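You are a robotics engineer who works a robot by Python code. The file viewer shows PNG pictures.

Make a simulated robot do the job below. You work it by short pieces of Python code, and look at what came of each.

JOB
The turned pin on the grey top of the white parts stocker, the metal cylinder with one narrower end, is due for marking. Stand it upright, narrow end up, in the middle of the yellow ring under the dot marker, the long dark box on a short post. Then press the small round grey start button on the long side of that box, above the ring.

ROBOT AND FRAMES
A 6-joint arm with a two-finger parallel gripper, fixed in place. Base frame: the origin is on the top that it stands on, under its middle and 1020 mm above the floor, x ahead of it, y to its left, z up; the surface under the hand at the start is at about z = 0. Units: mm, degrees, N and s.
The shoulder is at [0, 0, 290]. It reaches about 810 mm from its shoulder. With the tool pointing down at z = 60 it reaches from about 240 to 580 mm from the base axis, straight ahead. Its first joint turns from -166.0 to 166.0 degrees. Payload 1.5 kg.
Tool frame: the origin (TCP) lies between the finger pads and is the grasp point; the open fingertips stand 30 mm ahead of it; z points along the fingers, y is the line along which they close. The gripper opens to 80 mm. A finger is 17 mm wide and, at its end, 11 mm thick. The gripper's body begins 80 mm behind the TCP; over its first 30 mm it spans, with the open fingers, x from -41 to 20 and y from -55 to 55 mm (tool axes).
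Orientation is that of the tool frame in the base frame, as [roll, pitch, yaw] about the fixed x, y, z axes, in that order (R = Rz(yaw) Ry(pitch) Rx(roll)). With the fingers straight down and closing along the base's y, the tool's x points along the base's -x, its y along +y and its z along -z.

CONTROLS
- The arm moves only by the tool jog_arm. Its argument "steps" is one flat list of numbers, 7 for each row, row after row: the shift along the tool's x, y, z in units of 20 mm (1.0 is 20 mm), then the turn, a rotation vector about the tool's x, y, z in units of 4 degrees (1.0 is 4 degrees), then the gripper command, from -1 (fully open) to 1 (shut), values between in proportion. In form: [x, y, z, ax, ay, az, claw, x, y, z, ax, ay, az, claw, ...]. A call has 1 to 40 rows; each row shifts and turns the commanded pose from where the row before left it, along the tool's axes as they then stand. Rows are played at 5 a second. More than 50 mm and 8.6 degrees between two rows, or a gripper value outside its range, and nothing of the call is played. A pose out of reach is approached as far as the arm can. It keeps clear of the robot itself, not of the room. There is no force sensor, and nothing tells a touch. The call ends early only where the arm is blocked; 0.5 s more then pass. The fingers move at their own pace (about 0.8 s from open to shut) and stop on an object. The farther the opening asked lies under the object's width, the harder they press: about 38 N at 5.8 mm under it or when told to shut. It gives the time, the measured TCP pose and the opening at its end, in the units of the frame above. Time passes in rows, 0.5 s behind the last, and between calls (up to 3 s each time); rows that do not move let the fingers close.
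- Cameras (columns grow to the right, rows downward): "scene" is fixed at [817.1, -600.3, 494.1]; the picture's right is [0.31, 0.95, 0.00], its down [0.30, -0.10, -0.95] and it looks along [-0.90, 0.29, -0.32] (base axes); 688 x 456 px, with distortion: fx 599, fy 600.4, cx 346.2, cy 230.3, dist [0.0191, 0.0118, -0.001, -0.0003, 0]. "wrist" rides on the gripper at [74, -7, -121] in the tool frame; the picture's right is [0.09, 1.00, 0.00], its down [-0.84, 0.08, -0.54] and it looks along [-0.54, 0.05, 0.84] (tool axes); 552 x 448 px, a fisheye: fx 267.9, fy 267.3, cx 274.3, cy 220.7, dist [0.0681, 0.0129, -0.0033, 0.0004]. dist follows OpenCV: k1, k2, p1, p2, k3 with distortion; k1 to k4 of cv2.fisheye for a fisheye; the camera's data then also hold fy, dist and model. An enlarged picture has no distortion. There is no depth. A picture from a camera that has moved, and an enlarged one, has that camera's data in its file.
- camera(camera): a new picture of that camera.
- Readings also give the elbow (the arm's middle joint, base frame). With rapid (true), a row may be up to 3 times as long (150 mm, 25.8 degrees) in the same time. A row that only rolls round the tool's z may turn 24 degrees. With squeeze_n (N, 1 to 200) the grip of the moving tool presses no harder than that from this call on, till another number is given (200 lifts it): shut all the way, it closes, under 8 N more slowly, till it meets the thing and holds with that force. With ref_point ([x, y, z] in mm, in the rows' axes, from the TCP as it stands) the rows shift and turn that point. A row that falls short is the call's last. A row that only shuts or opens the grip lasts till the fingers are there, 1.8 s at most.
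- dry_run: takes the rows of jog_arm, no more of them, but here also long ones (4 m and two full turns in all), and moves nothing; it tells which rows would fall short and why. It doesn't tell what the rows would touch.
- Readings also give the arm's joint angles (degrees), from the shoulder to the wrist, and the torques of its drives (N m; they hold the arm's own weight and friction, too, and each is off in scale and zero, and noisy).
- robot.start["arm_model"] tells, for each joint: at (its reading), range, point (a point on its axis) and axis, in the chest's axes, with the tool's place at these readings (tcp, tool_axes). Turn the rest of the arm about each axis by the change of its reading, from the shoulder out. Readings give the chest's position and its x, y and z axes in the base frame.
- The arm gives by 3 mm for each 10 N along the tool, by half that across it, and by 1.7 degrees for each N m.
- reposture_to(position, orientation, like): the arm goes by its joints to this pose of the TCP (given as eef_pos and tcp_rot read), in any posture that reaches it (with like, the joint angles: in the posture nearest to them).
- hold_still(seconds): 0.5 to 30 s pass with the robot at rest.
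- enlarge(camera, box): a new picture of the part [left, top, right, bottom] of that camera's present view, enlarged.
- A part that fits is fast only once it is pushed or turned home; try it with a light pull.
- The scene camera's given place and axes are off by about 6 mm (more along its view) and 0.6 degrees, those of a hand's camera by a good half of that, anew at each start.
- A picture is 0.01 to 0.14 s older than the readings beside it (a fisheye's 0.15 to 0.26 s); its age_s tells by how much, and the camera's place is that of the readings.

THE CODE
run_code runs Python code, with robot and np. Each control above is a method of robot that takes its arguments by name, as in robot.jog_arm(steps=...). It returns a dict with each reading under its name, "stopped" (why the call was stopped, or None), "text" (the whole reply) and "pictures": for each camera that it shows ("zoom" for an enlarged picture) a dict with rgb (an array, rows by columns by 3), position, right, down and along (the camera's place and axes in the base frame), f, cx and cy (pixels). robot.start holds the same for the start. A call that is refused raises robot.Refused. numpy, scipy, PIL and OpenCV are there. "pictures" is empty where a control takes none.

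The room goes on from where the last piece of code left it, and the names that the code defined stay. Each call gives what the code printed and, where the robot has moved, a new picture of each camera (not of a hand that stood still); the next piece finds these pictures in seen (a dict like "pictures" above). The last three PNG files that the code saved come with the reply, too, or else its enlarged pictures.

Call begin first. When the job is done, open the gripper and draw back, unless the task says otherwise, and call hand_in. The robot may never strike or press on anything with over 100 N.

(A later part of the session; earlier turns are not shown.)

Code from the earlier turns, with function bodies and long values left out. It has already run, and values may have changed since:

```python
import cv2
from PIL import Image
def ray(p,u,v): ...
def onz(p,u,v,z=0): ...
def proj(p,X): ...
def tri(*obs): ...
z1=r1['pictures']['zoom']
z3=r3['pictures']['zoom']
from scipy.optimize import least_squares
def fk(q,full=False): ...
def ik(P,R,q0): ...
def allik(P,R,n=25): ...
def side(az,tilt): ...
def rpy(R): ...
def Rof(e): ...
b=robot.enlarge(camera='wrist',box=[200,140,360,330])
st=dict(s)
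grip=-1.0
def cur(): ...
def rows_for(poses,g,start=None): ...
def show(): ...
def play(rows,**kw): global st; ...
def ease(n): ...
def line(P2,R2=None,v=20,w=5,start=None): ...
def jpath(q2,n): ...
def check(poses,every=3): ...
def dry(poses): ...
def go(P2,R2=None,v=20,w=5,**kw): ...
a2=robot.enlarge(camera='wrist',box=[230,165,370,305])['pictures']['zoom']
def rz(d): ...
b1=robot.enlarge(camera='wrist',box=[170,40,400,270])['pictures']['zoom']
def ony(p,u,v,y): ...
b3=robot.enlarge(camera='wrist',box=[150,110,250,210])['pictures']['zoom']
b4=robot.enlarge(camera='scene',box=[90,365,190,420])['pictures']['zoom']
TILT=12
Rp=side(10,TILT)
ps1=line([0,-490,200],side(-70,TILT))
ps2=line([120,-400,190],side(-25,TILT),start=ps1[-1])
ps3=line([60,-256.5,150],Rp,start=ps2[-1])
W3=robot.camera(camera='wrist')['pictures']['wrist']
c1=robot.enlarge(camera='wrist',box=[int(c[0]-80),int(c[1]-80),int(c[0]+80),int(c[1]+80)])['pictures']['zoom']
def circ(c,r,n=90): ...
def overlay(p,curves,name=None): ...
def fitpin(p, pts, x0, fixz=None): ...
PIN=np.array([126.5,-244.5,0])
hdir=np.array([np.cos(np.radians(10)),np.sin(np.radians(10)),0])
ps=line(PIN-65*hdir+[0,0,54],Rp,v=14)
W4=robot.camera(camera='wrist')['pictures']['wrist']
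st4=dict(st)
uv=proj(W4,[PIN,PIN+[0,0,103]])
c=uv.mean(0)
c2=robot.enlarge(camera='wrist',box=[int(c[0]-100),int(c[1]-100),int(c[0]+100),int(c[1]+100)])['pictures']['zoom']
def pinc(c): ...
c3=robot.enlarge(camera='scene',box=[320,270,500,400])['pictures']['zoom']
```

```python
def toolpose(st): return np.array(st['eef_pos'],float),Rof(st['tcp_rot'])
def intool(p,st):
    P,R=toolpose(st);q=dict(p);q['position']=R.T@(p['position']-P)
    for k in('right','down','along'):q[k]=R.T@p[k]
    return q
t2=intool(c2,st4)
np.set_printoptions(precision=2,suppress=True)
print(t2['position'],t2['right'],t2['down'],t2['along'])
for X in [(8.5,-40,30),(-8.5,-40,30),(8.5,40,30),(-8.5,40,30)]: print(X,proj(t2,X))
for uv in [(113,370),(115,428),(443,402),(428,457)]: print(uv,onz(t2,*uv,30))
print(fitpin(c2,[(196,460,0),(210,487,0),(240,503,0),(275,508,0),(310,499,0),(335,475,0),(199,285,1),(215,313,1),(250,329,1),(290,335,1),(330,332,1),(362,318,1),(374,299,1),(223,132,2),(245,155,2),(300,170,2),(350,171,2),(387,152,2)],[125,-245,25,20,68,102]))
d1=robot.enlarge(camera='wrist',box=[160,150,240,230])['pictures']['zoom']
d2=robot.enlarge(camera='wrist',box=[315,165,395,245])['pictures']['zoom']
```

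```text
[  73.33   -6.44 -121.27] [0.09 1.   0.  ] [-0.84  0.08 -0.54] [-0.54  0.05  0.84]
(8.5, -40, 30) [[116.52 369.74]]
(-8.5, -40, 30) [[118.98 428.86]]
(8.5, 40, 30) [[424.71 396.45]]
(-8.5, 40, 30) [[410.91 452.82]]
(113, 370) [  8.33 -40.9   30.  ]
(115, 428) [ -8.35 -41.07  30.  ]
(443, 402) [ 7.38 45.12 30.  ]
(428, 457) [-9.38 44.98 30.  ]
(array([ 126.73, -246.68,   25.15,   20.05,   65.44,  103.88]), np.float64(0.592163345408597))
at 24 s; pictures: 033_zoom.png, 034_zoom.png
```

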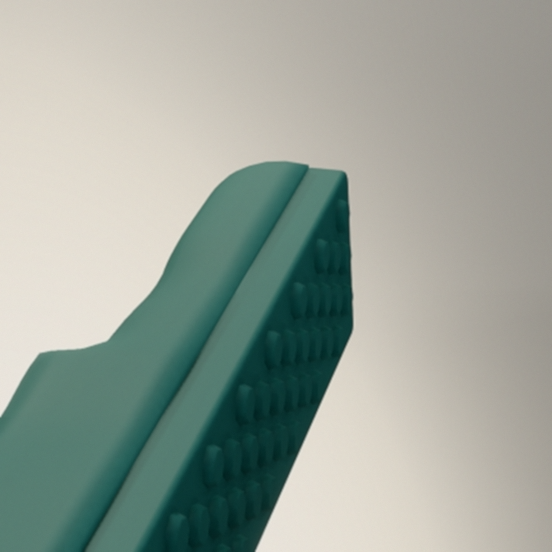

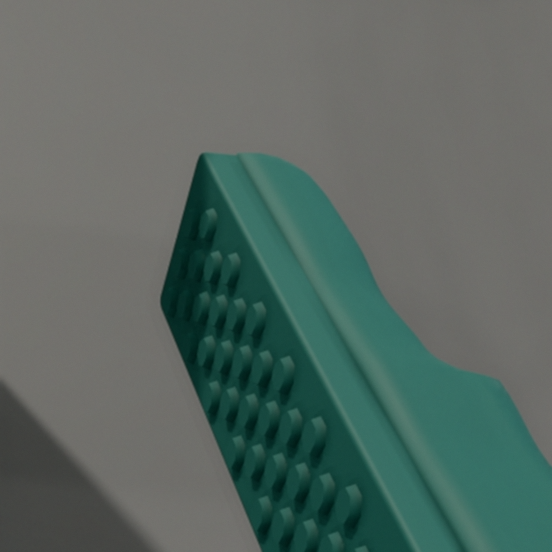

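```python
go(PIN+[0,0,54],Rp,v=9)
W5=robot.camera(camera='wrist')['pictures']['wrist'];st5=dict(st)
c4=robot.enlarge(camera='wrist',box=[160,80,400,320])['pictures']['zoom']
c5=robot.enlarge(camera='scene',box=[340,280,520,410])['pictures']['zoom']
```

```text
t 26.1 pos [126.5, -244.5, 53.8] rot [-179.5, -77.8, 9.9] w 80.0 q [107.6, 66.5, 0.0, 117.4, 35.9, 90.7, -30.3] tau [0.08, -8.15, 0.29, 1.22, -0.05, 0.64, 0.03] stopped None
at 26 s; pictures: scene, wrist, 037_zoom.png, 038_zoom.png
```

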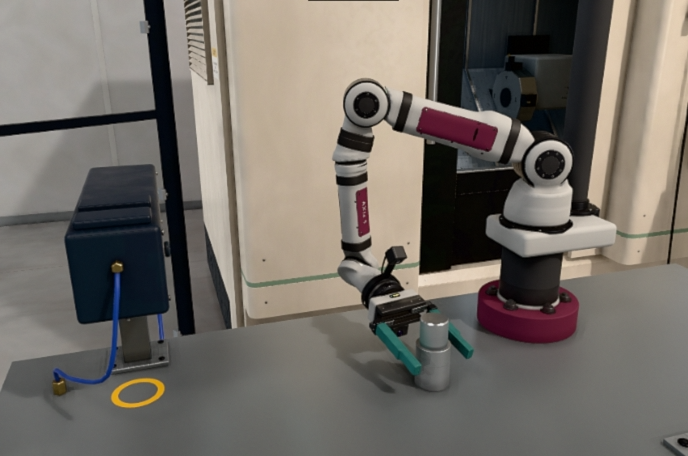

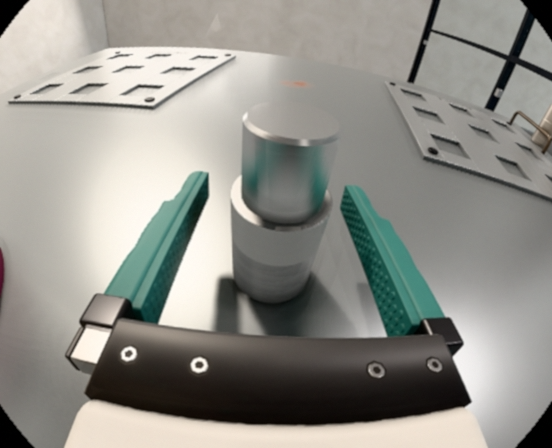

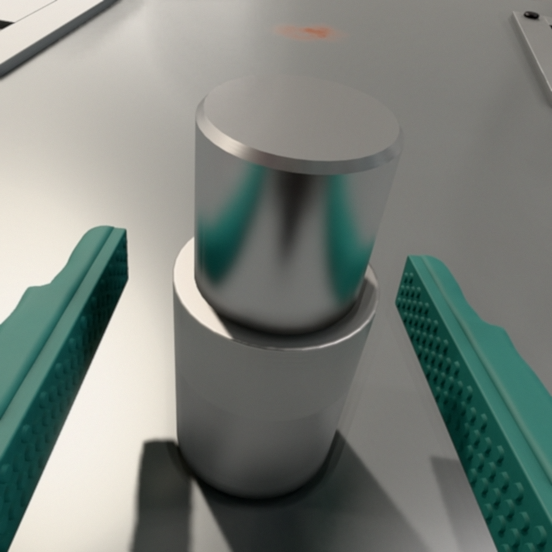

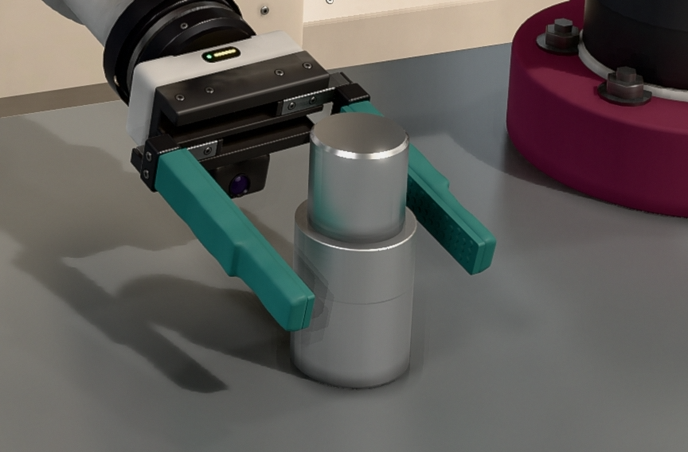

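```python
print(fitpin(c4,[(177,437,0),(195,472,0),(225,493,0),(260,499,0),(300,487,0),(328,458,0),(174,277,1),(192,317,1),(230,342,1),(280,350,1),(330,343,1),(365,322,1),(379,292,1),(196,118,2),(220,149,2),(270,169,2),(320,175,2),(370,169,2),(403,140,2)],[125,-245,25,20,68,102]))
def gv(w): return 1-w/40
play([[0]*6+[gv(w)] for w in (70,62,57,53,50,47,44)]+[[0]*6+[1]]*3)
grip=1.0
st6=dict(st)
c6=robot.enlarge(camera='wrist',box=[160,80,400,320])['pictures']['zoom']
c7=robot.enlarge(camera='scene',box=[340,280,520,410])['pictures']['zoom']
```

```text
(array([ 128.54, -245.88,   25.52,   20.4 ,   66.02,  104.94]), np.float64(0.6116832955985743))
t 28.7 pos [126.5, -244.6, 53.7] rot [-179.7, -77.9, 10.0] w 49.0 q [107.6, 66.5, 0.0, 117.4, 35.9, 90.7, -30.3] tau [-0.2, -7.75, 0.36, 0.64, -0.19, 0.84, 0.02] stopped None
at 29 s; pictures: scene, wrist, 041_zoom.png, 042_zoom.png
```

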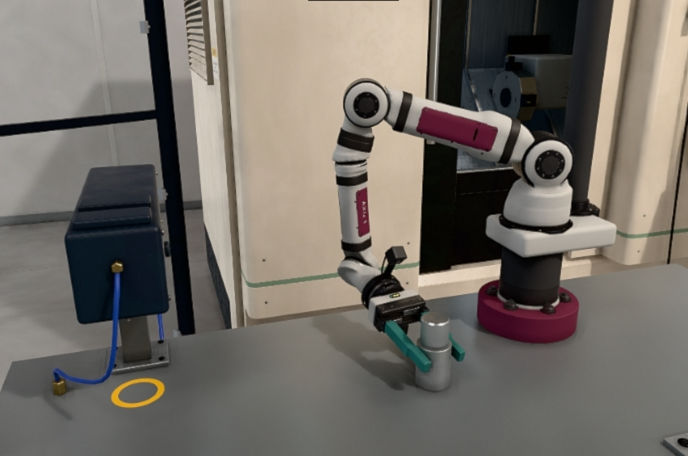

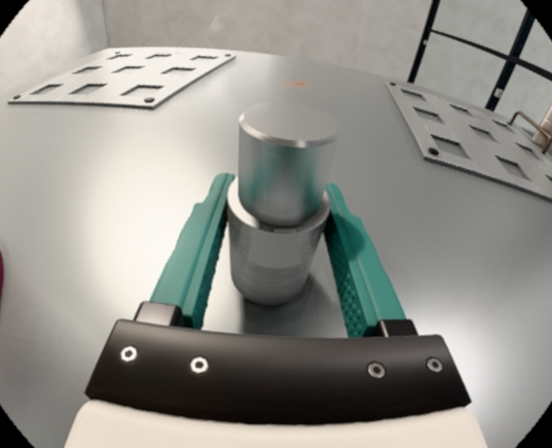

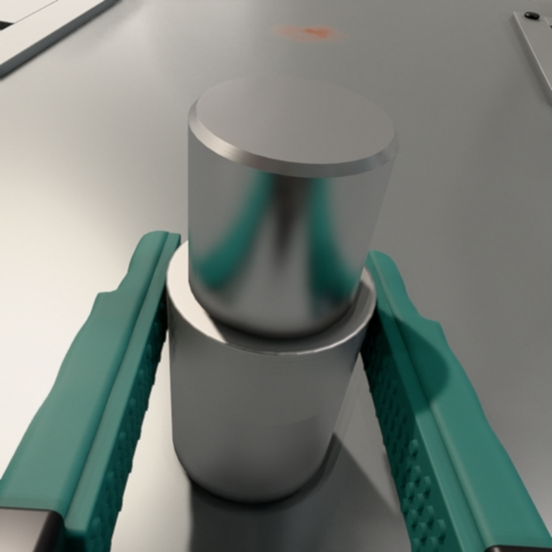

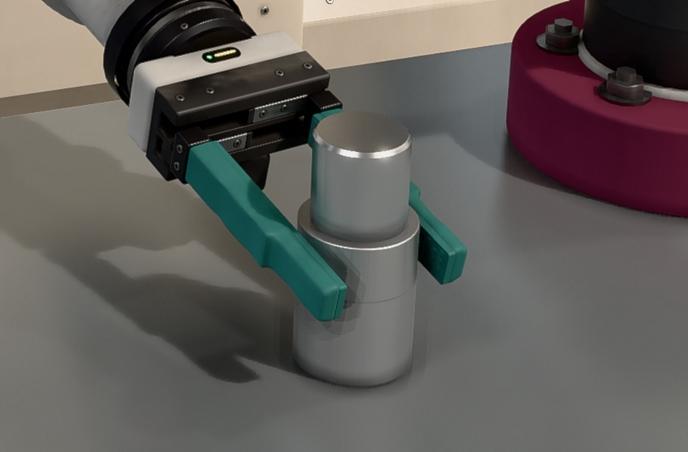

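```python
play([list(Rp.T@np.array([0,0,3.])/20)+[0,0,0,1]]*5+[[0]*6+[1]]*2)
st7=dict(st)
c8=robot.enlarge(camera='wrist',box=[160,80,400,320])['pictures']['zoom']
c9=robot.enlarge(camera='scene',box=[340,280,520,410])['pictures']['zoom']
```

```text
t 30.2 pos [127.2, -244.3, 68.1] rot [-179.7, -77.9, 10.0] w 49.0 q [107.6, 63.6, 0.0, 119.4, 35.5, 91.2, -29.7] tau [-0.14, -8.61, 0.26, 1.33, -0.14, 1.49, 0.04] stopped None
at 30 s; pictures: scene, wrist, 045_zoom.png, 046_zoom.png
```

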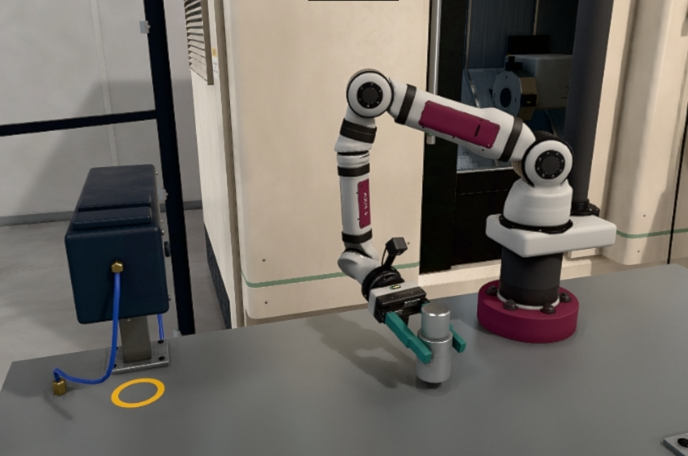

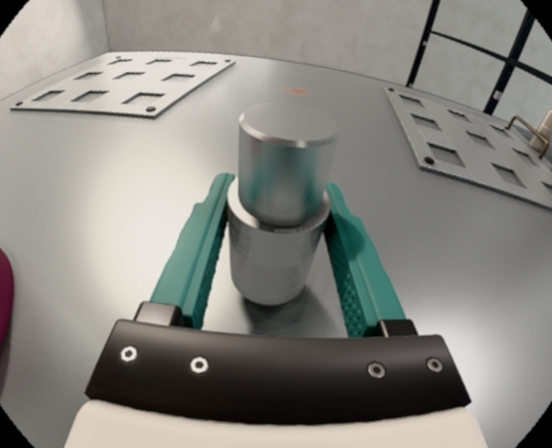

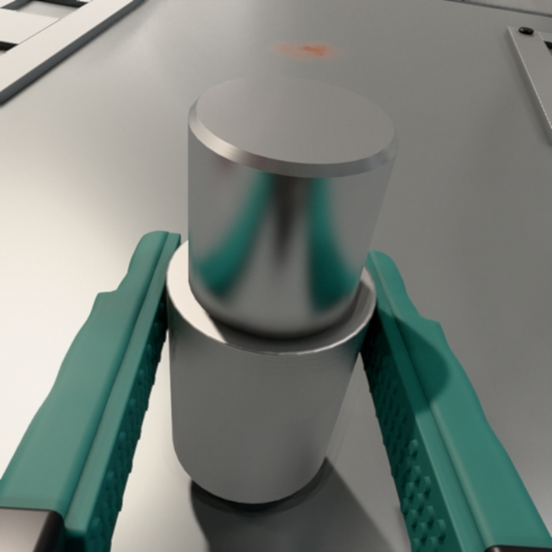

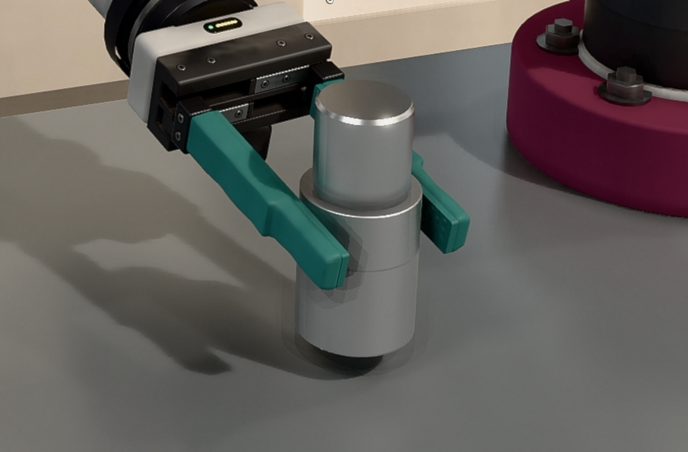

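```python
AZ=-80;Rq=side(AZ,TILT);qd=np.array([np.cos(np.radians(AZ)),np.sin(np.radians(AZ)),0])
RING=np.array([17.5,-654,0])
p1=line([127,-260,105],side(8,TILT),v=12)
p2=line([110,-430,105],side(-35,TILT),v=15,w=3.5,start=p1[-1])
p3=line(RING-110*qd+[0,0,85],Rq,v=15,w=3.5,start=p2[-1])
check(p1+p2+p3,5);dry(p1+p2+p3);print(len(p1+p2+p3))
play(rows_for(p1+p2+p3,grip))
st8=dict(st)
e1=robot.enlarge(camera='wrist',box=[160,80,400,320])['pictures']['zoom']
e2=robot.enlarge(camera='scene',box=[80,280,300,420])['pictures']['zoom']
```

```text
0 [ 127.19 -245.35   70.56] q [107.61  63.13   0.   119.64  35.63  91.43 -29.6 ] e0.0 wrist [ -89.38 -284.1   117.7 ] cam [  24.77 -256.66  168.27]
5 [ 127.01 -258.95  102.54] q [107.53  56.91   0.   121.84  35.9   93.92 -27.01] e0.0 wrist [ -90.84 -290.14  149.35] cam [  24.1  -266.63  200.09]
10 [ 123.73 -292.69  105.  ] q [108.43  56.51   0.   121.4   43.18  94.08 -26.21] e0.0 wrist [ -96.35 -291.63  151.78] cam [  20.79 -285.21  202.54]
15 [ 117.19 -358.08  105.  ] q [107.76  56.56   0.   121.01  60.61  93.28 -25.42] e0.0 wrist [ -93.48 -294.41  151.78] cam [  20.64 -321.6   202.54]
20 [ 110.98 -420.19  105.  ] q [104.03  56.62   0.   120.57  80.48  92.07 -24.67] e0.0 wrist [ -74.58 -301.86  151.78] cam [  27.92 -358.93  202.54]
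25 [  97.12 -443.35  102.69] q [103.41  57.04   0.   120.65  88.99  91.86 -25.2 ] e0.0 wrist [ -70.98 -301.3   149.47] cam [  22.98 -371.55  200.23]
30 [  54.2  -487.84   95.  ] q [102.12  58.55   0.   120.   107.82  91.87 -26.28] e0.0 wrist [ -64.03 -302.21  141.78] cam [   4.78 -397.23  192.54]
35 [  11.28 -532.32   87.31] q [ 98.4   60.48   0.   116.01 129.87  89.04 -24.73] e0.0 wrist [ -46.38 -319.93  134.09] cam [  -8.95 -431.12  184.85]
38 [  -1.6  -545.67   85.  ] q [ 97.05  61.2    0.   113.94 137.11  87.21 -23.98] e0.0 wrist [ -39.8  -328.93  131.78] cam [ -12.59 -443.05  182.54]
every row is in reach
39
t 38.5 pos [-3.9, -545.7, 84.6] rot [-179.2, -78.1, -80.9] w 49.0 q [97.3, 61.3, 0.0, 113.9, 136.8, 87.5, -23.9] tau [-0.8, -12.76, 0.34, -2.37, 0.03, 1.54, 0.04] stopped None
at 38 s; pictures: scene, wrist, 050_zoom.png, 051_zoom.png
```

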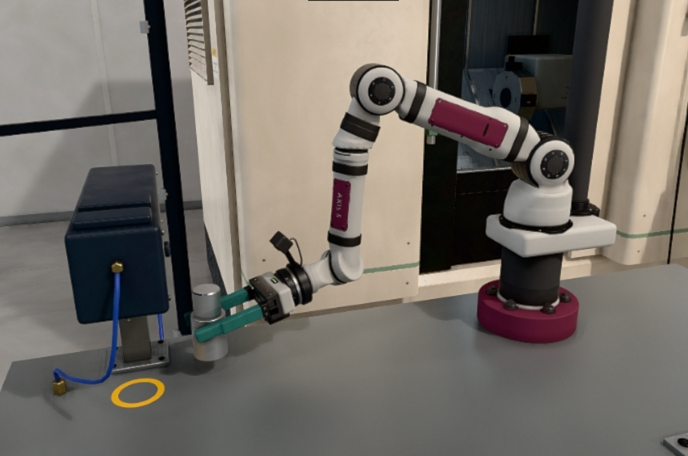

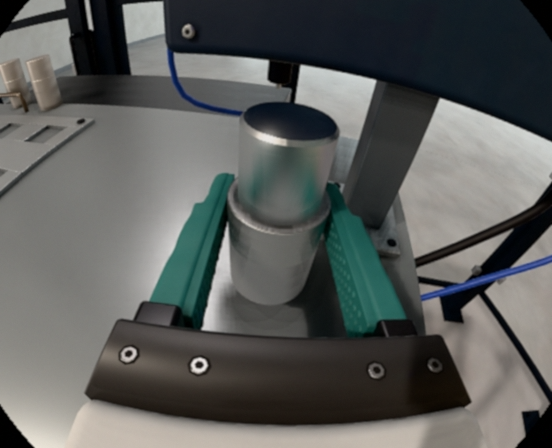

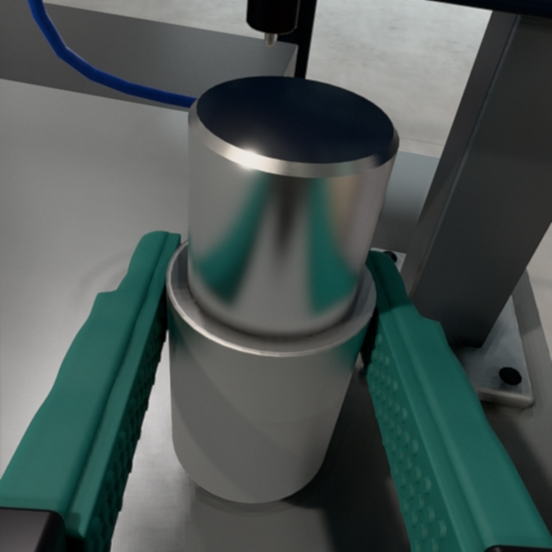

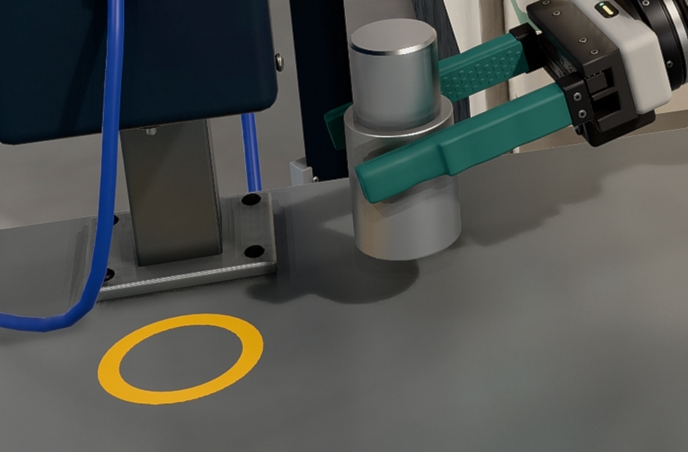

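```python
print('tip',tri((e2,151,135),(e1,270,45),(b1,290,274)))
def ringfit(p,z=0):
    im=p['rgb'].astype(int);m=((im[...,0]>170)&(im[...,1]>110)&(im[...,2]<100)&(im[...,0]-im[...,2]>120)).astype(np.uint8)
    cs,h=cv2.findContours(m,cv2.RETR_CCOMP,cv2.CHAIN_APPROX_NONE);out=[]
    for c in sorted(cs,key=len,reverse=True)[:2]:
        X=np.array([onz(p,u,v,z) for u,v in c[::3,0]])
        o=least_squares(lambda x:np.hypot(X[:,0]-x[0],X[:,1]-x[1])-x[2],[*X.mean(0)[:2],30],loss='soft_l1',f_scale=.5)
        out.append((o.x,round(float(np.std(o.fun)),2)))
    return out
print('scene',ringfit(e2),ringfit(b4));print('wrist W1',ringfit(a2));print('W0',ringfit(z3));print('W2',ringfit(b3))
P,R=cur()
print('pin top seen at known height',onz(e2,393,35,P[2]-53.7+103.0),'tcp',P)
print('at pick',onz(c7,362,131,103.0),st6['eef_pos'],onz(c9,364,99,103+14.4),st7['eef_pos'])
overlay(e2,pinc(P-[0,0,53.7]),'ov.png')
```

```text
tip (array([  19.18, -656.94,  115.2 ]), [2.0, 2.7, 1.3])
scene [(array([  18.7 , -655.5 ,   35.45]), 0.25), (array([  18.7 , -655.54,   27.24]), 0.19)] [(array([  19.04, -655.41,   35.69]), 0.13), (array([  19.01, -655.41,   27.02]), 0.12)]
wrist W1 [(array([  19.28, -650.7 ,   35.81]), 0.21), (array([  19.44, -650.7 ,   27.52]), 0.15)]
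W0 [(array([  14.19, -659.42,   32.77]), 2.36)]
W2 [(array([  21.79, -650.22,   34.42]), 4.25)]
pin top seen at known height [  -9.26 -547.92  133.9 ] tcp [  -3.9 -545.7   84.6]
at pick [ 121.97 -241.92  103.  ] [126.5, -244.6, 53.7] [ 121.89 -241.74  117.4 ] [127.2, -244.3, 68.1]
at 38 s; pictures: ov.png
```

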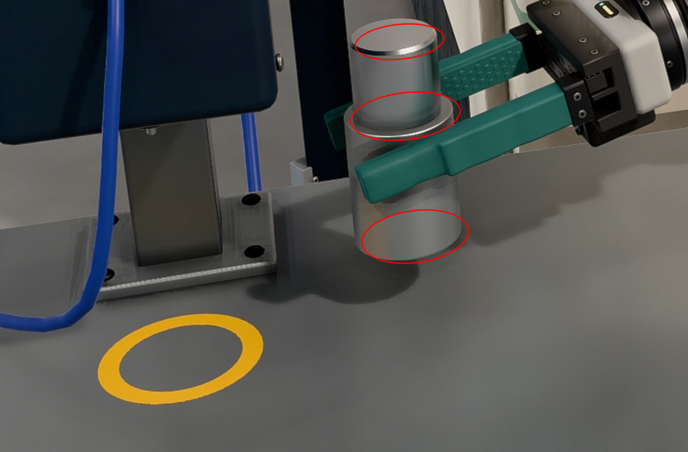

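```python
TGT=np.array([19.5,-652,0])
go(TGT-105*qd+[0,0,59],Rq,v=7)
go(TGT-55*qd+[0,0,58.7],Rq,v=8)
st9=dict(st)
f1=robot.enlarge(camera='wrist',box=[160,40,400,280])['pictures']['zoom']
f2=robot.enlarge(camera='scene',box=[90,300,260,415])['pictures']['zoom']
P,R=cur();overlay(f2,pinc(P-[0,0,53.7]))
None
```

```text
t 40.2 pos [2.4, -548.3, 60.1] rot [178.8, -77.8, -78.9] w 49.0 q [96.2, 66.0, 0.0, 110.5, 137.6, 88.8, -25.3] tau [0.04, -12.3, 0.31, -2.64, 0.01, 1.51, 0.06] stopped None
t 42.5 pos [9.2, -597.7, 59.5] rot [-178.8, -78.2, -81.1] w 49.0 q [94.4, 68.7, 0.0, 98.6, 142.5, 77.7, -18.3] tau [-0.15, -13.38, 0.24, -3.35, 0.08, 1.67, 0.05] stopped None
at 43 s; pictures: scene, wrist, 055_zoom.png, 056_zoom.png
```

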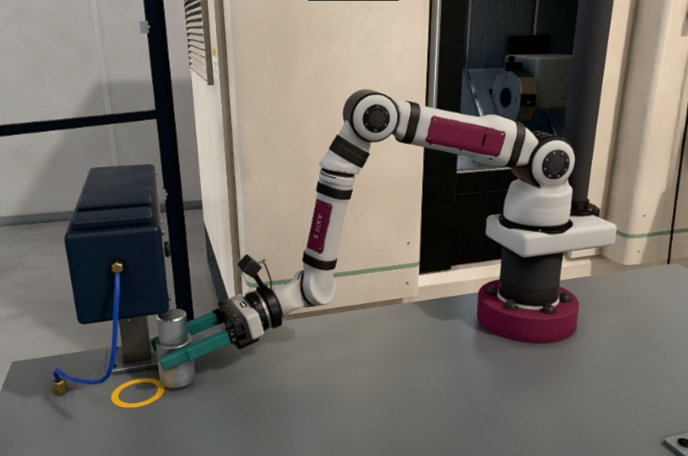

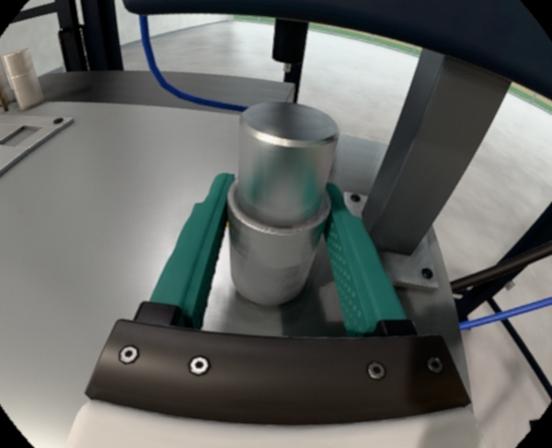

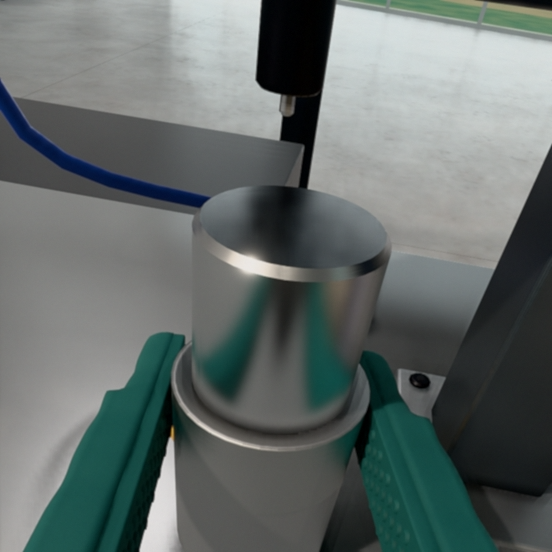

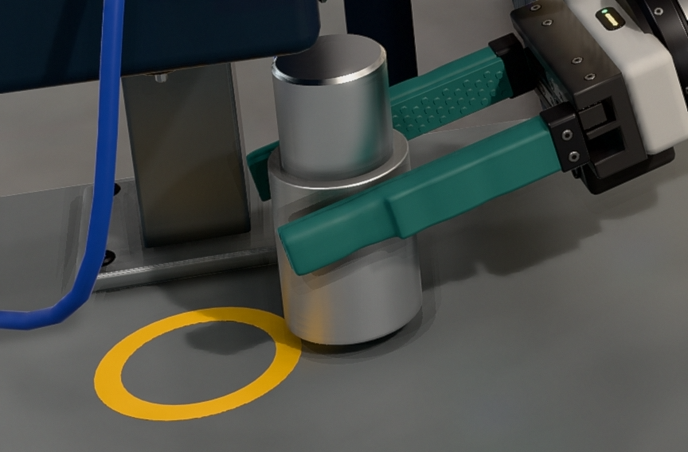

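```python
print('tip wrist only',tri((f1,287,115),(e1,270,45),(b1,290,274)),'with scene',tri((f1,287,115),(e1,270,45),(f2,161,81)))
P,R=cur();print(P)
# pin top in wrist frame: fit circle of r=20 (below chamfer) and r=18 (top face)
def fitc(p,pts,r,x0):
    def f(x): return [np.hypot(*(onz(p,u,v,x[2])-x)[:2])-r for u,v in pts]
    o=least_squares(f,x0);return o.x,np.abs(o.fun).max()
print('top rim (chamfer foot)',fitc(f1,[(192,225),(205,252),(240,271),(290,281),(340,281),(378,268),(391,250)],20,[10,-598,106]))
print('top centre',tri((f1,293,226),(f2,331,57)))
print('scene base',fitc(f2,[(284,320),(295,336),(320,344),(350,345),(385,338),(410,324),(422,306)],25,[10,-598,5]))
```

```text
tip wrist only (array([  19.35, -668.83,  113.88]), [0.3, 0.7, 0.9]) with scene (array([  17.84, -656.8 ,  115.67]), [0.9, 1.6, 2.4])
[   9.2 -597.7   59.5]
top rim (chamfer foot) (array([   6.08, -594.84,  110.91]), np.float64(0.21215635978780867))
top centre (array([   6.76, -599.14,  109.31]), [1.0, 1.0])
scene base (array([  18.96, -599.35,   11.53]), np.float64(0.5562623390528891))
at 43 s; pictures: none, as the robot has not moved
```

```python
def rel(d,n,R=None,**kw):
    R=Rq if R is None else R
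    d=R.T@np.array(d,float)/20;f=np.diff(np.r_[0,ease(n)])
    return play([list(d*k)+[0,0,0,grip] for k in f]+[[0]*6+[grip]],**kw)
rel([0,0,-2.2],2)
rel(30*qd,6)
f3=robot.enlarge(camera='wrist',box=[190,30,390,230])['pictures']['zoom']
f4=robot.enlarge(camera='scene',box=[90,300,260,415])['pictures']['zoom']
```

```text
t 43.3 pos [8.5, -598.3, 56.8] rot [-179.0, -78.2, -81.0] w 49.0 q [94.4, 69.1, 0.0, 98.3, 142.5, 77.9, -18.4] tau [-0.41, -13.3, 0.29, -3.35, 0.04, 1.64, 0.05] stopped None
t 44.9 pos [14.6, -626.5, 57.3] rot [-178.9, -78.1, -81.1] w 49.0 q [93.3, 71.1, 0.0, 90.3, 145.3, 70.8, -14.5] tau [-0.03, -14.69, 0.39, -3.7, 0.1, 1.73, 0.03] stopped None
at 45 s; pictures: scene, wrist, 060_zoom.png, 061_zoom.png
```

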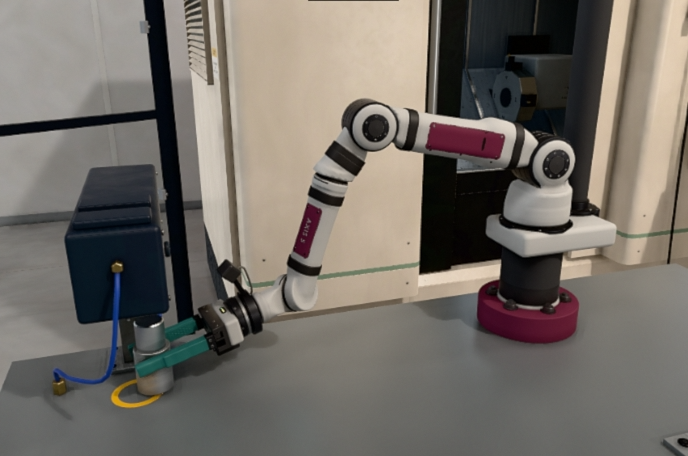

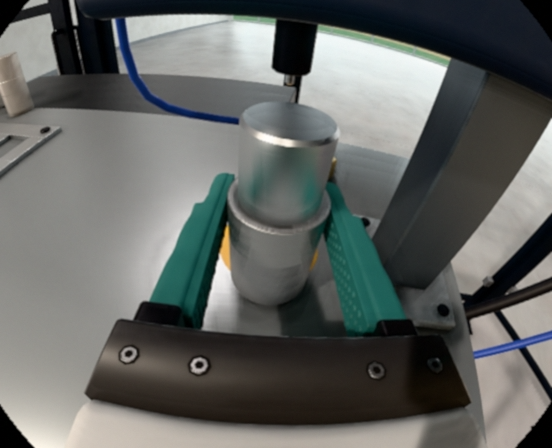

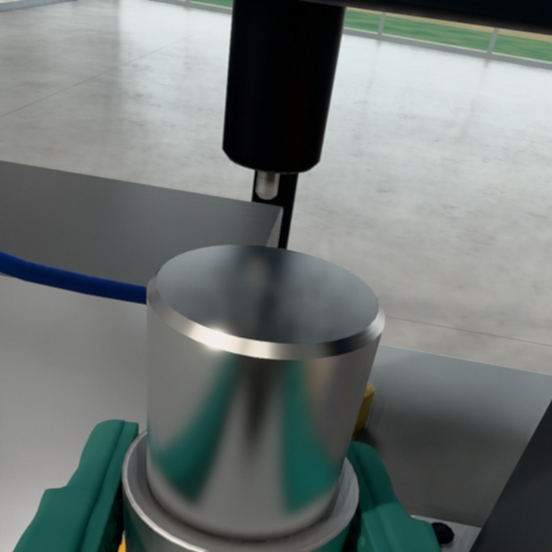

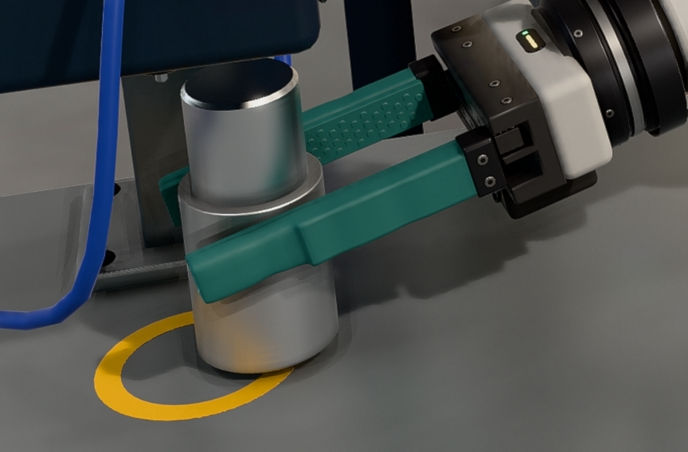

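```python
rel([4.6,-25,0],6)
f5=robot.enlarge(camera='wrist',box=[160,60,410,330])['pictures']['zoom']
f6=robot.enlarge(camera='scene',box=[85,310,235,415])['pictures']['zoom']
f7=robot.enlarge(camera='scene',box=[130,220,300,380])['pictures']['zoom']
```

```text
t 46.4 pos [18.6, -652.2, 55.6] rot [-179.0, -78.1, -80.8] w 49.0 q [92.6, 73.3, 0.0, 83.2, 147.2, 64.8, -11.3] tau [-0.41, -14.67, 0.23, -4.17, 0.13, 1.76, -0.02] stopped None
at 46 s; pictures: scene, wrist, 064_zoom.png, 065_zoom.png, 066_zoom.png
```

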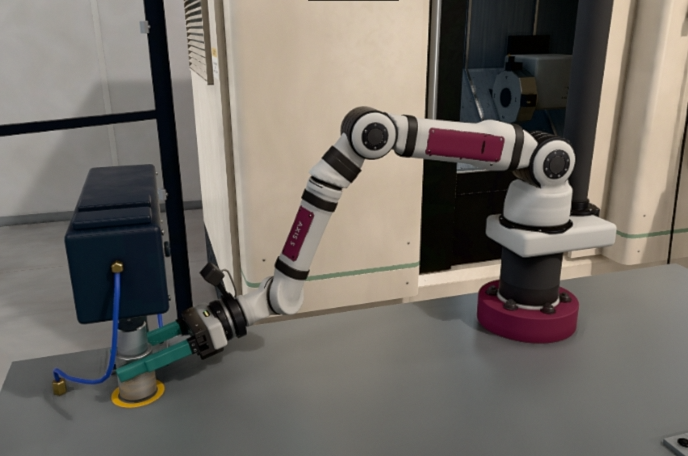

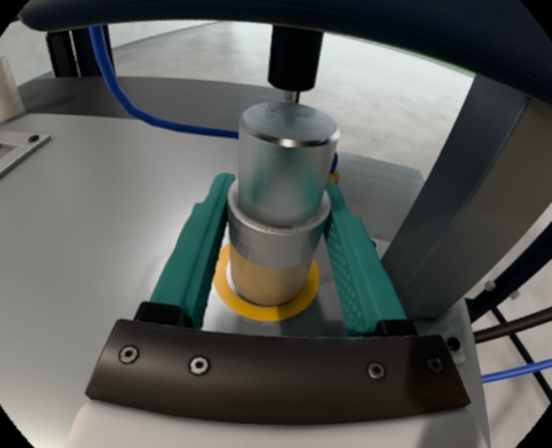

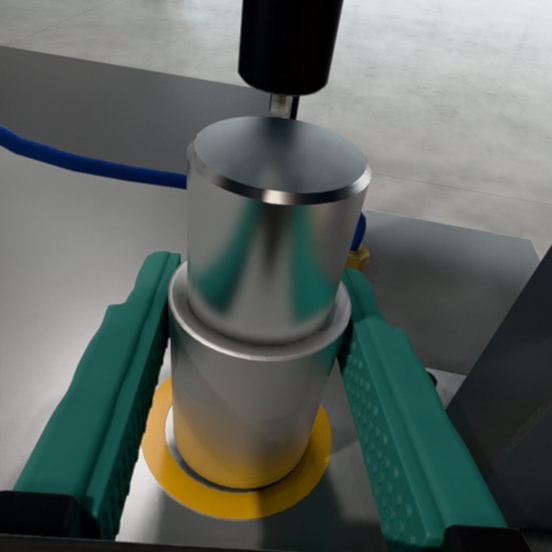

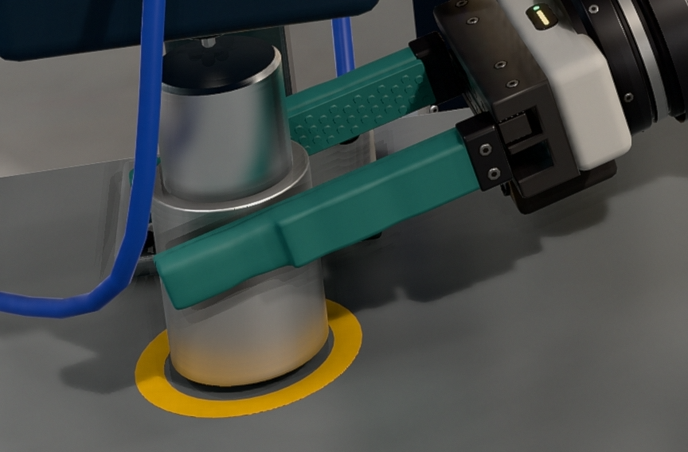

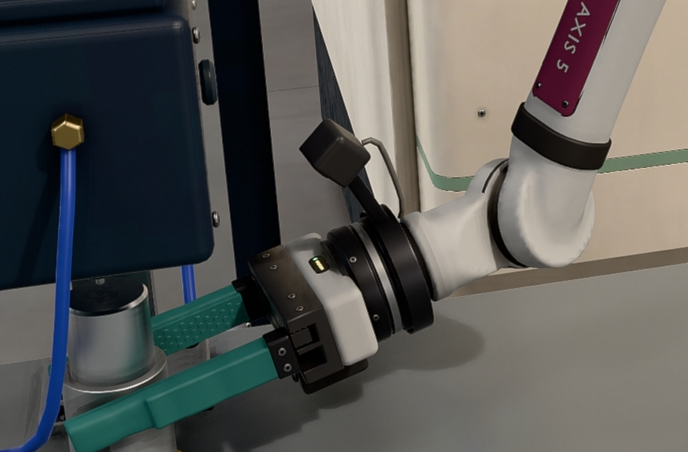

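```python
g1=robot.enlarge(camera='wrist',box=[205,215,330,340])['pictures']['zoom']
g2=robot.enlarge(camera='scene',box=[100,365,180,418])['pictures']['zoom']
```

```text
at 46 s; pictures: 068_zoom.png, 069_zoom.png
```

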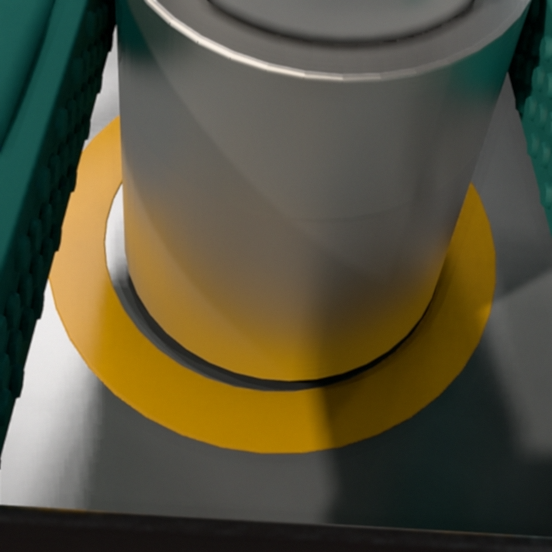

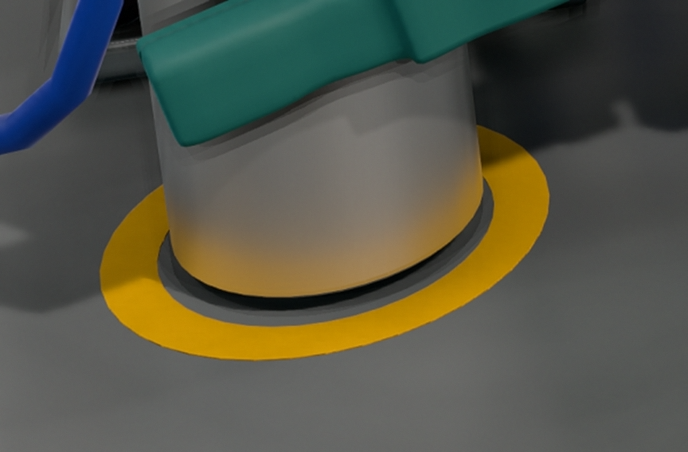

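```python
def fit2(p,pts,z,r=None):
    X=np.array([onz(p,u,v,z) for u,v in pts])
    if r is None: return least_squares(lambda x:np.hypot(X[:,0]-x[0],X[:,1]-x[1])-x[2],[19,-654,30]).x
    return least_squares(lambda x:np.hypot(X[:,0]-x[0],X[:,1]-x[1])-r,[19,-654]).x
ro=fit2(g1,[(120,117),(62,210),(52,290),(90,368),(170,430),(280,453),(400,425),(470,355),(495,280),(472,185)],0);print('wrist ring',ro)
ri=fit2(g1,[(122,183),(105,245),(125,310),(180,364),(280,391),(370,370),(425,320)],0);print('inner',ri)
bw=[(128,262),(150,313),(200,358),(290,381),(360,368),(410,335),(436,290)]
bs=[(171,245),(185,272),(230,292),(290,297),(360,287),(430,260),(470,225),(483,195)]
rs=fit2(g2,[(162,186),(101,270),(140,335),(260,360),(400,335),(510,270),(549,200),(520,143)],0);print('scene ring',rs)
for z in (0,1,2,3): print(z,'wrist',fit2(g1,bw,z),fit2(g1,bw,z)[:2]-ro[:2],'scene',fit2(g2,bs,z),fit2(g2,bs,z)[:2]-rs[:2])
```

```text
wrist ring [  18.6  -653.97   36.66]
inner [  18.61 -654.73   28.05]
scene ring [  19.3  -655.22   35.89]
0 wrist [  17.09 -654.89   26.25] [-1.51 -0.91] scene [  12.7 -655.    25.3] [-6.6   0.22]
1 wrist [  17.02 -654.2    26.08] [-1.58 -0.23] scene [  14.33 -654.89   25.25] [-4.97  0.33]
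2 wrist [  16.95 -653.52   25.91] [-1.65  0.46] scene [  15.96 -654.78   25.2 ] [-3.34  0.44]
3 wrist [  16.88 -652.83   25.74] [-1.72  1.14] scene [  17.59 -654.67   25.15] [-1.71  0.55]
at 46 s; pictures: none, as the robot has not moved
```

```python
rel([1.8,-0.7,0],2)
rel([0,0,-3.2],4)
g3=robot.enlarge(camera='wrist',box=[205,215,330,340])['pictures']['zoom']
g4=robot.enlarge(camera='scene',box=[100,365,180,418])['pictures']['zoom']
```

```text
t 47.1 pos [21.0, -652.9, 56.1] rot [-178.9, -78.1, -80.9] w 49.0 q [92.4, 73.4, 0.0, 83.0, 147.6, 64.6, -11.3] tau [-0.38, -14.56, 0.26, -4.57, 0.14, 1.72, 0.02] stopped None
t 48.2 pos [21.3, -652.6, 53.2] rot [-178.9, -78.1, -80.8] w 49.0 q [92.3, 73.9, 0.0, 82.6, 147.6, 64.7, -11.4] tau [-0.19, -13.94, 0.24, -3.92, 0.14, 1.48, 0.05] stopped None
at 48 s; pictures: scene, wrist, 072_zoom.png, 073_zoom.png
```

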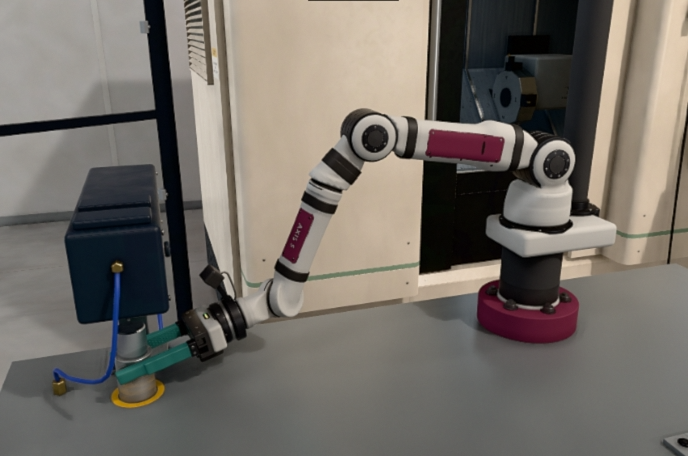

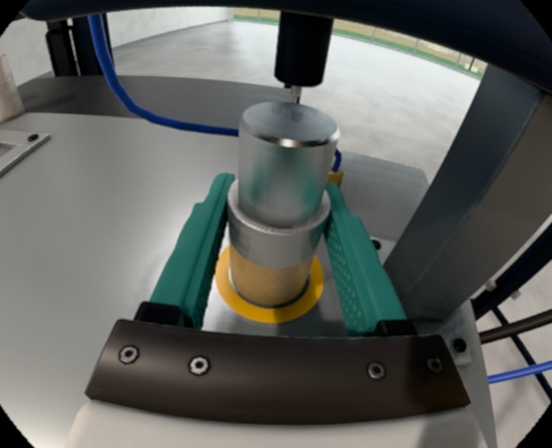

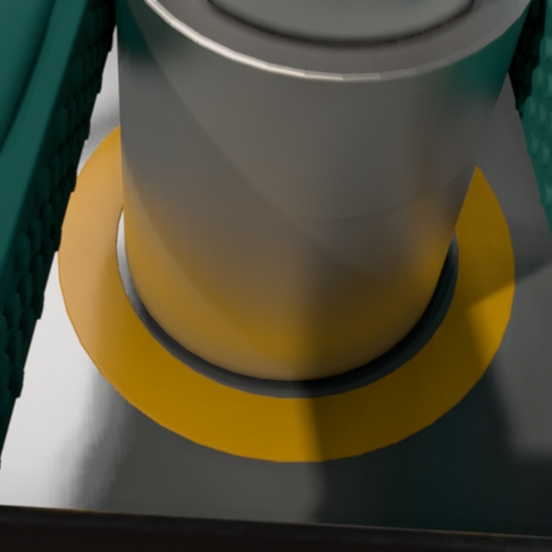

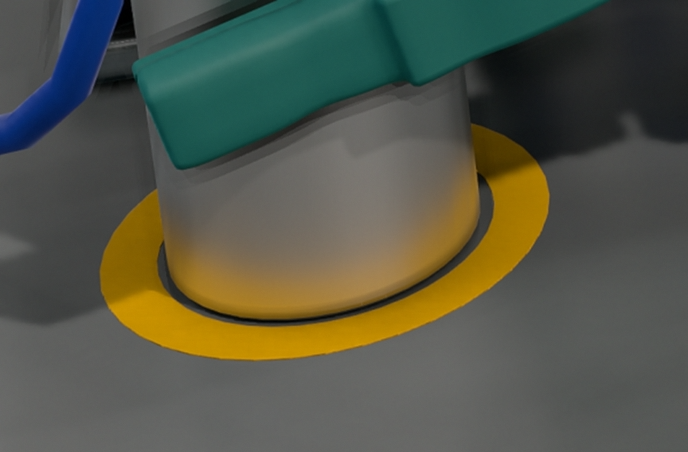

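```python
rel([0,0,-0.8],2)
play([[0]*6+[gv(w)] for w in (44,48,52,56,61,66,72,72,72)])
grip=gv(72)
g5=robot.enlarge(camera='wrist',box=[160,60,410,330])['pictures']['zoom']
g6=robot.enlarge(camera='scene',box=[85,310,235,415])['pictures']['zoom']
```

```text
t 48.9 pos [21.4, -652.6, 53.2] rot [-179.3, -78.1, -80.8] w 49.0 q [92.3, 73.8, 0.0, 82.6, 147.7, 64.5, -11.4] tau [-0.09, -12.31, 0.06, -3.33, 0.13, 1.02, 0.02] stopped None
t 51.5 pos [21.7, -652.8, 52.7] rot [-179.5, -77.9, -80.5] w 71.5 q [92.3, 73.9, 0.0, 82.5, 147.8, 64.3, -11.4] tau [-0.31, -11.59, 0.38, -2.74, 0.04, 0.82, 0.01] stopped None
at 52 s; pictures: scene, wrist, 077_zoom.png, 078_zoom.png
```

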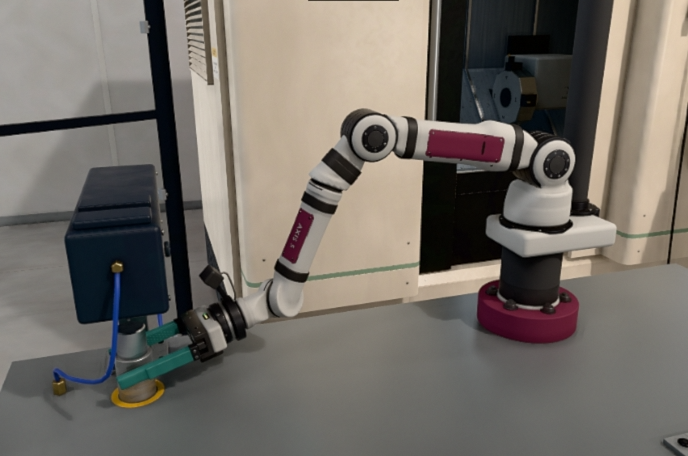

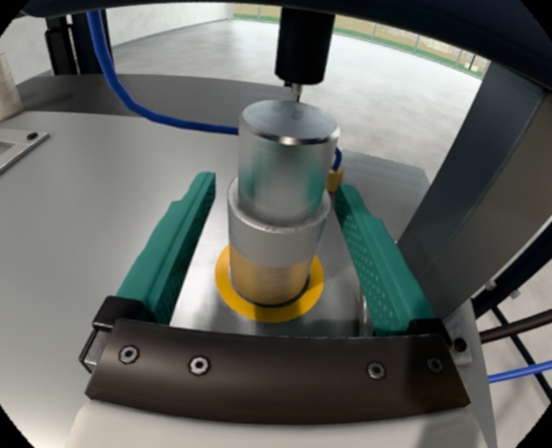

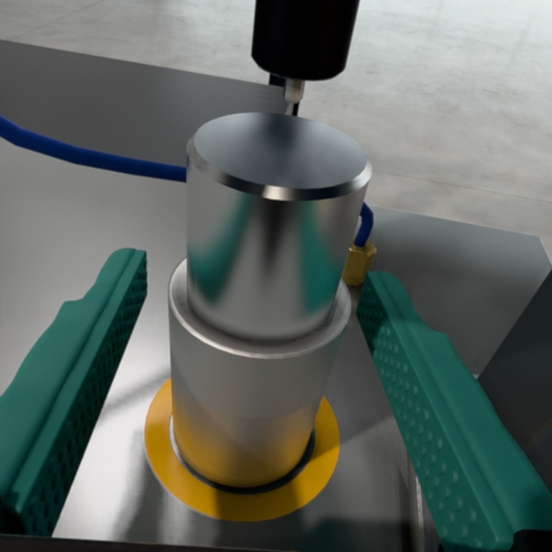

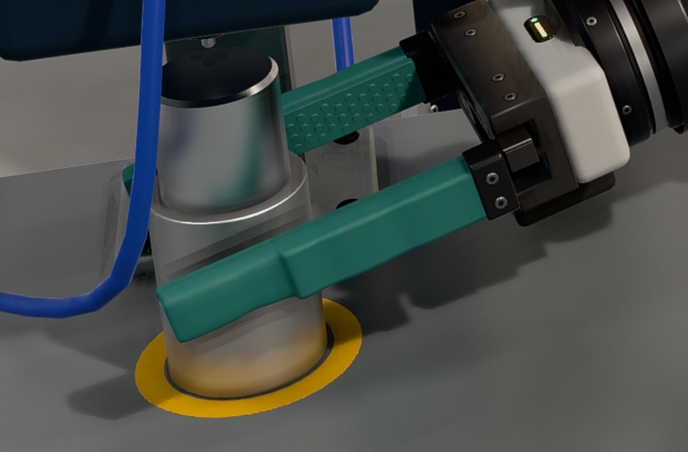

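```python
rel(-60*qd+[0,0,3],8)
rel(-85*qd+[0,0,10],7)
Rb=side(-87,2)
ps=line([26,-505,215],Rb,v=16,w=3);check(ps,4)
q=ik(np.array([30,-570,215.]),Rb,[85,45,0,120,150,89,-27]);print(q)
h1=robot.enlarge(camera='scene',box=[85,310,235,415])['pictures']['zoom']
h2=robot.enlarge(camera='wrist',box=[190,60,370,240])['pictures']['zoom']
```

```text
t 53.5 pos [9.5, -593.5, 56.0] rot [-179.6, -77.9, -80.4] w 71.5 q [94.3, 68.9, 0.0, 99.3, 142.5, 78.5, -19.0] tau [-0.36, -10.76, 0.17, -1.89, 0.08, 0.75, 0.04] stopped None
t 55.4 pos [-4.8, -508.3, 66.8] rot [-179.6, -77.9, -80.5] w 71.5 q [98.4, 64.2, 0.0, 119.5, 132.1, 97.6, -30.8] tau [0.14, -9.45, 0.37, -0.55, -0.12, 0.71, 0.04] stopped None
0 [  -4.03 -508.22   70.5 ] q [ 98.23  63.29   0.   120.32 132.34  97.95 -30.95] e0.0 wrist [ -41.23 -291.18  116.7 ] cam [ -14.67 -405.31  167.78]
4 [   5.98 -507.14  118.67] q [ 94.74  55.98   0.   125.73 137.05  99.97 -31.23] e0.0 wrist [ -22.92 -286.54  152.19] cam [  -1.09 -398.51  209.86]
8 [  18.3  -505.82  177.95] q [ 90.19  46.68   0.   130.65 144.45  99.58 -30.48] e0.0 wrist [  -0.11 -282.28  195.7 ] cam [  15.96 -390.84  261.25]
12 [  26. -505.  215.] q [ 87.25  40.77   0.   132.69 149.92  97.77 -29.79] e0.0 wrist [  14.26 -280.44  222.85] cam [  26.8  -386.45  293.18]
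(array([ 87.1 ,  44.95,   0.  , 117.68, 155.74,  83.73, -24.11]), np.float64(3.5432303127607253e-13))
at 55 s; pictures: scene, wrist, 082_zoom.png, 083_zoom.png
```

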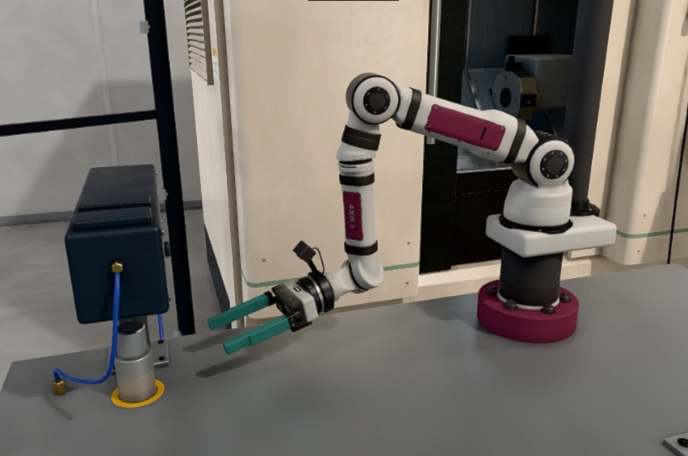

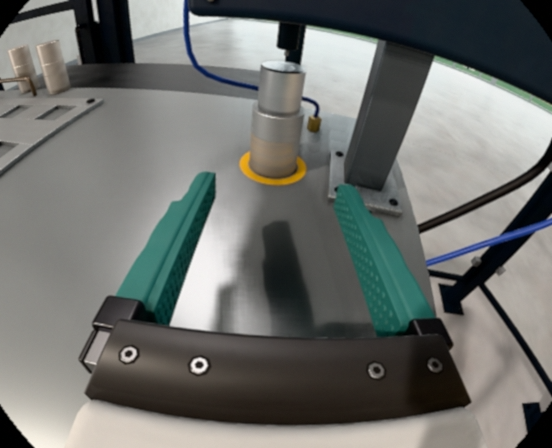

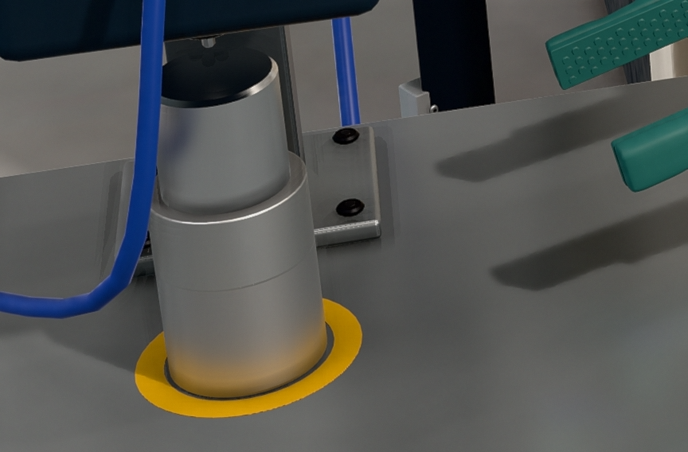

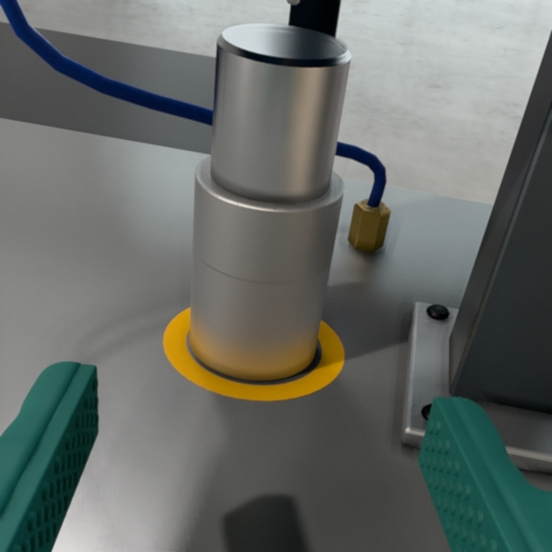

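```python
grip=1.0
play(rows_for(ps,grip)+[[0]*6+[1]]*2)
stb=dict(st)
W6=robot.camera(camera='wrist')['pictures']['wrist']
c=proj(W6,[30,-594,215])[0];print(c)
k1=robot.enlarge(camera='wrist',box=[int(c[0]-70),int(c[1]-60),int(c[0]+70),int(c[1]+80)])['pictures']['zoom']
k2=robot.enlarge(camera='scene',box=[140,205,260,285])['pictures']['zoom']
```

```text
t 58.5 pos [25.8, -506.3, 212.8] rot [-178.7, -88.2, -88.5] w 0.0 q [87.0, 41.3, 0.0, 132.3, 150.1, 98.2, -30.0] tau [-0.14, -7.97, 0.22, -1.6, -0.14, 0.8, 0.0] stopped None
[275.24 154.59]
at 59 s; pictures: scene, wrist, 087_zoom.png, 088_zoom.png
```

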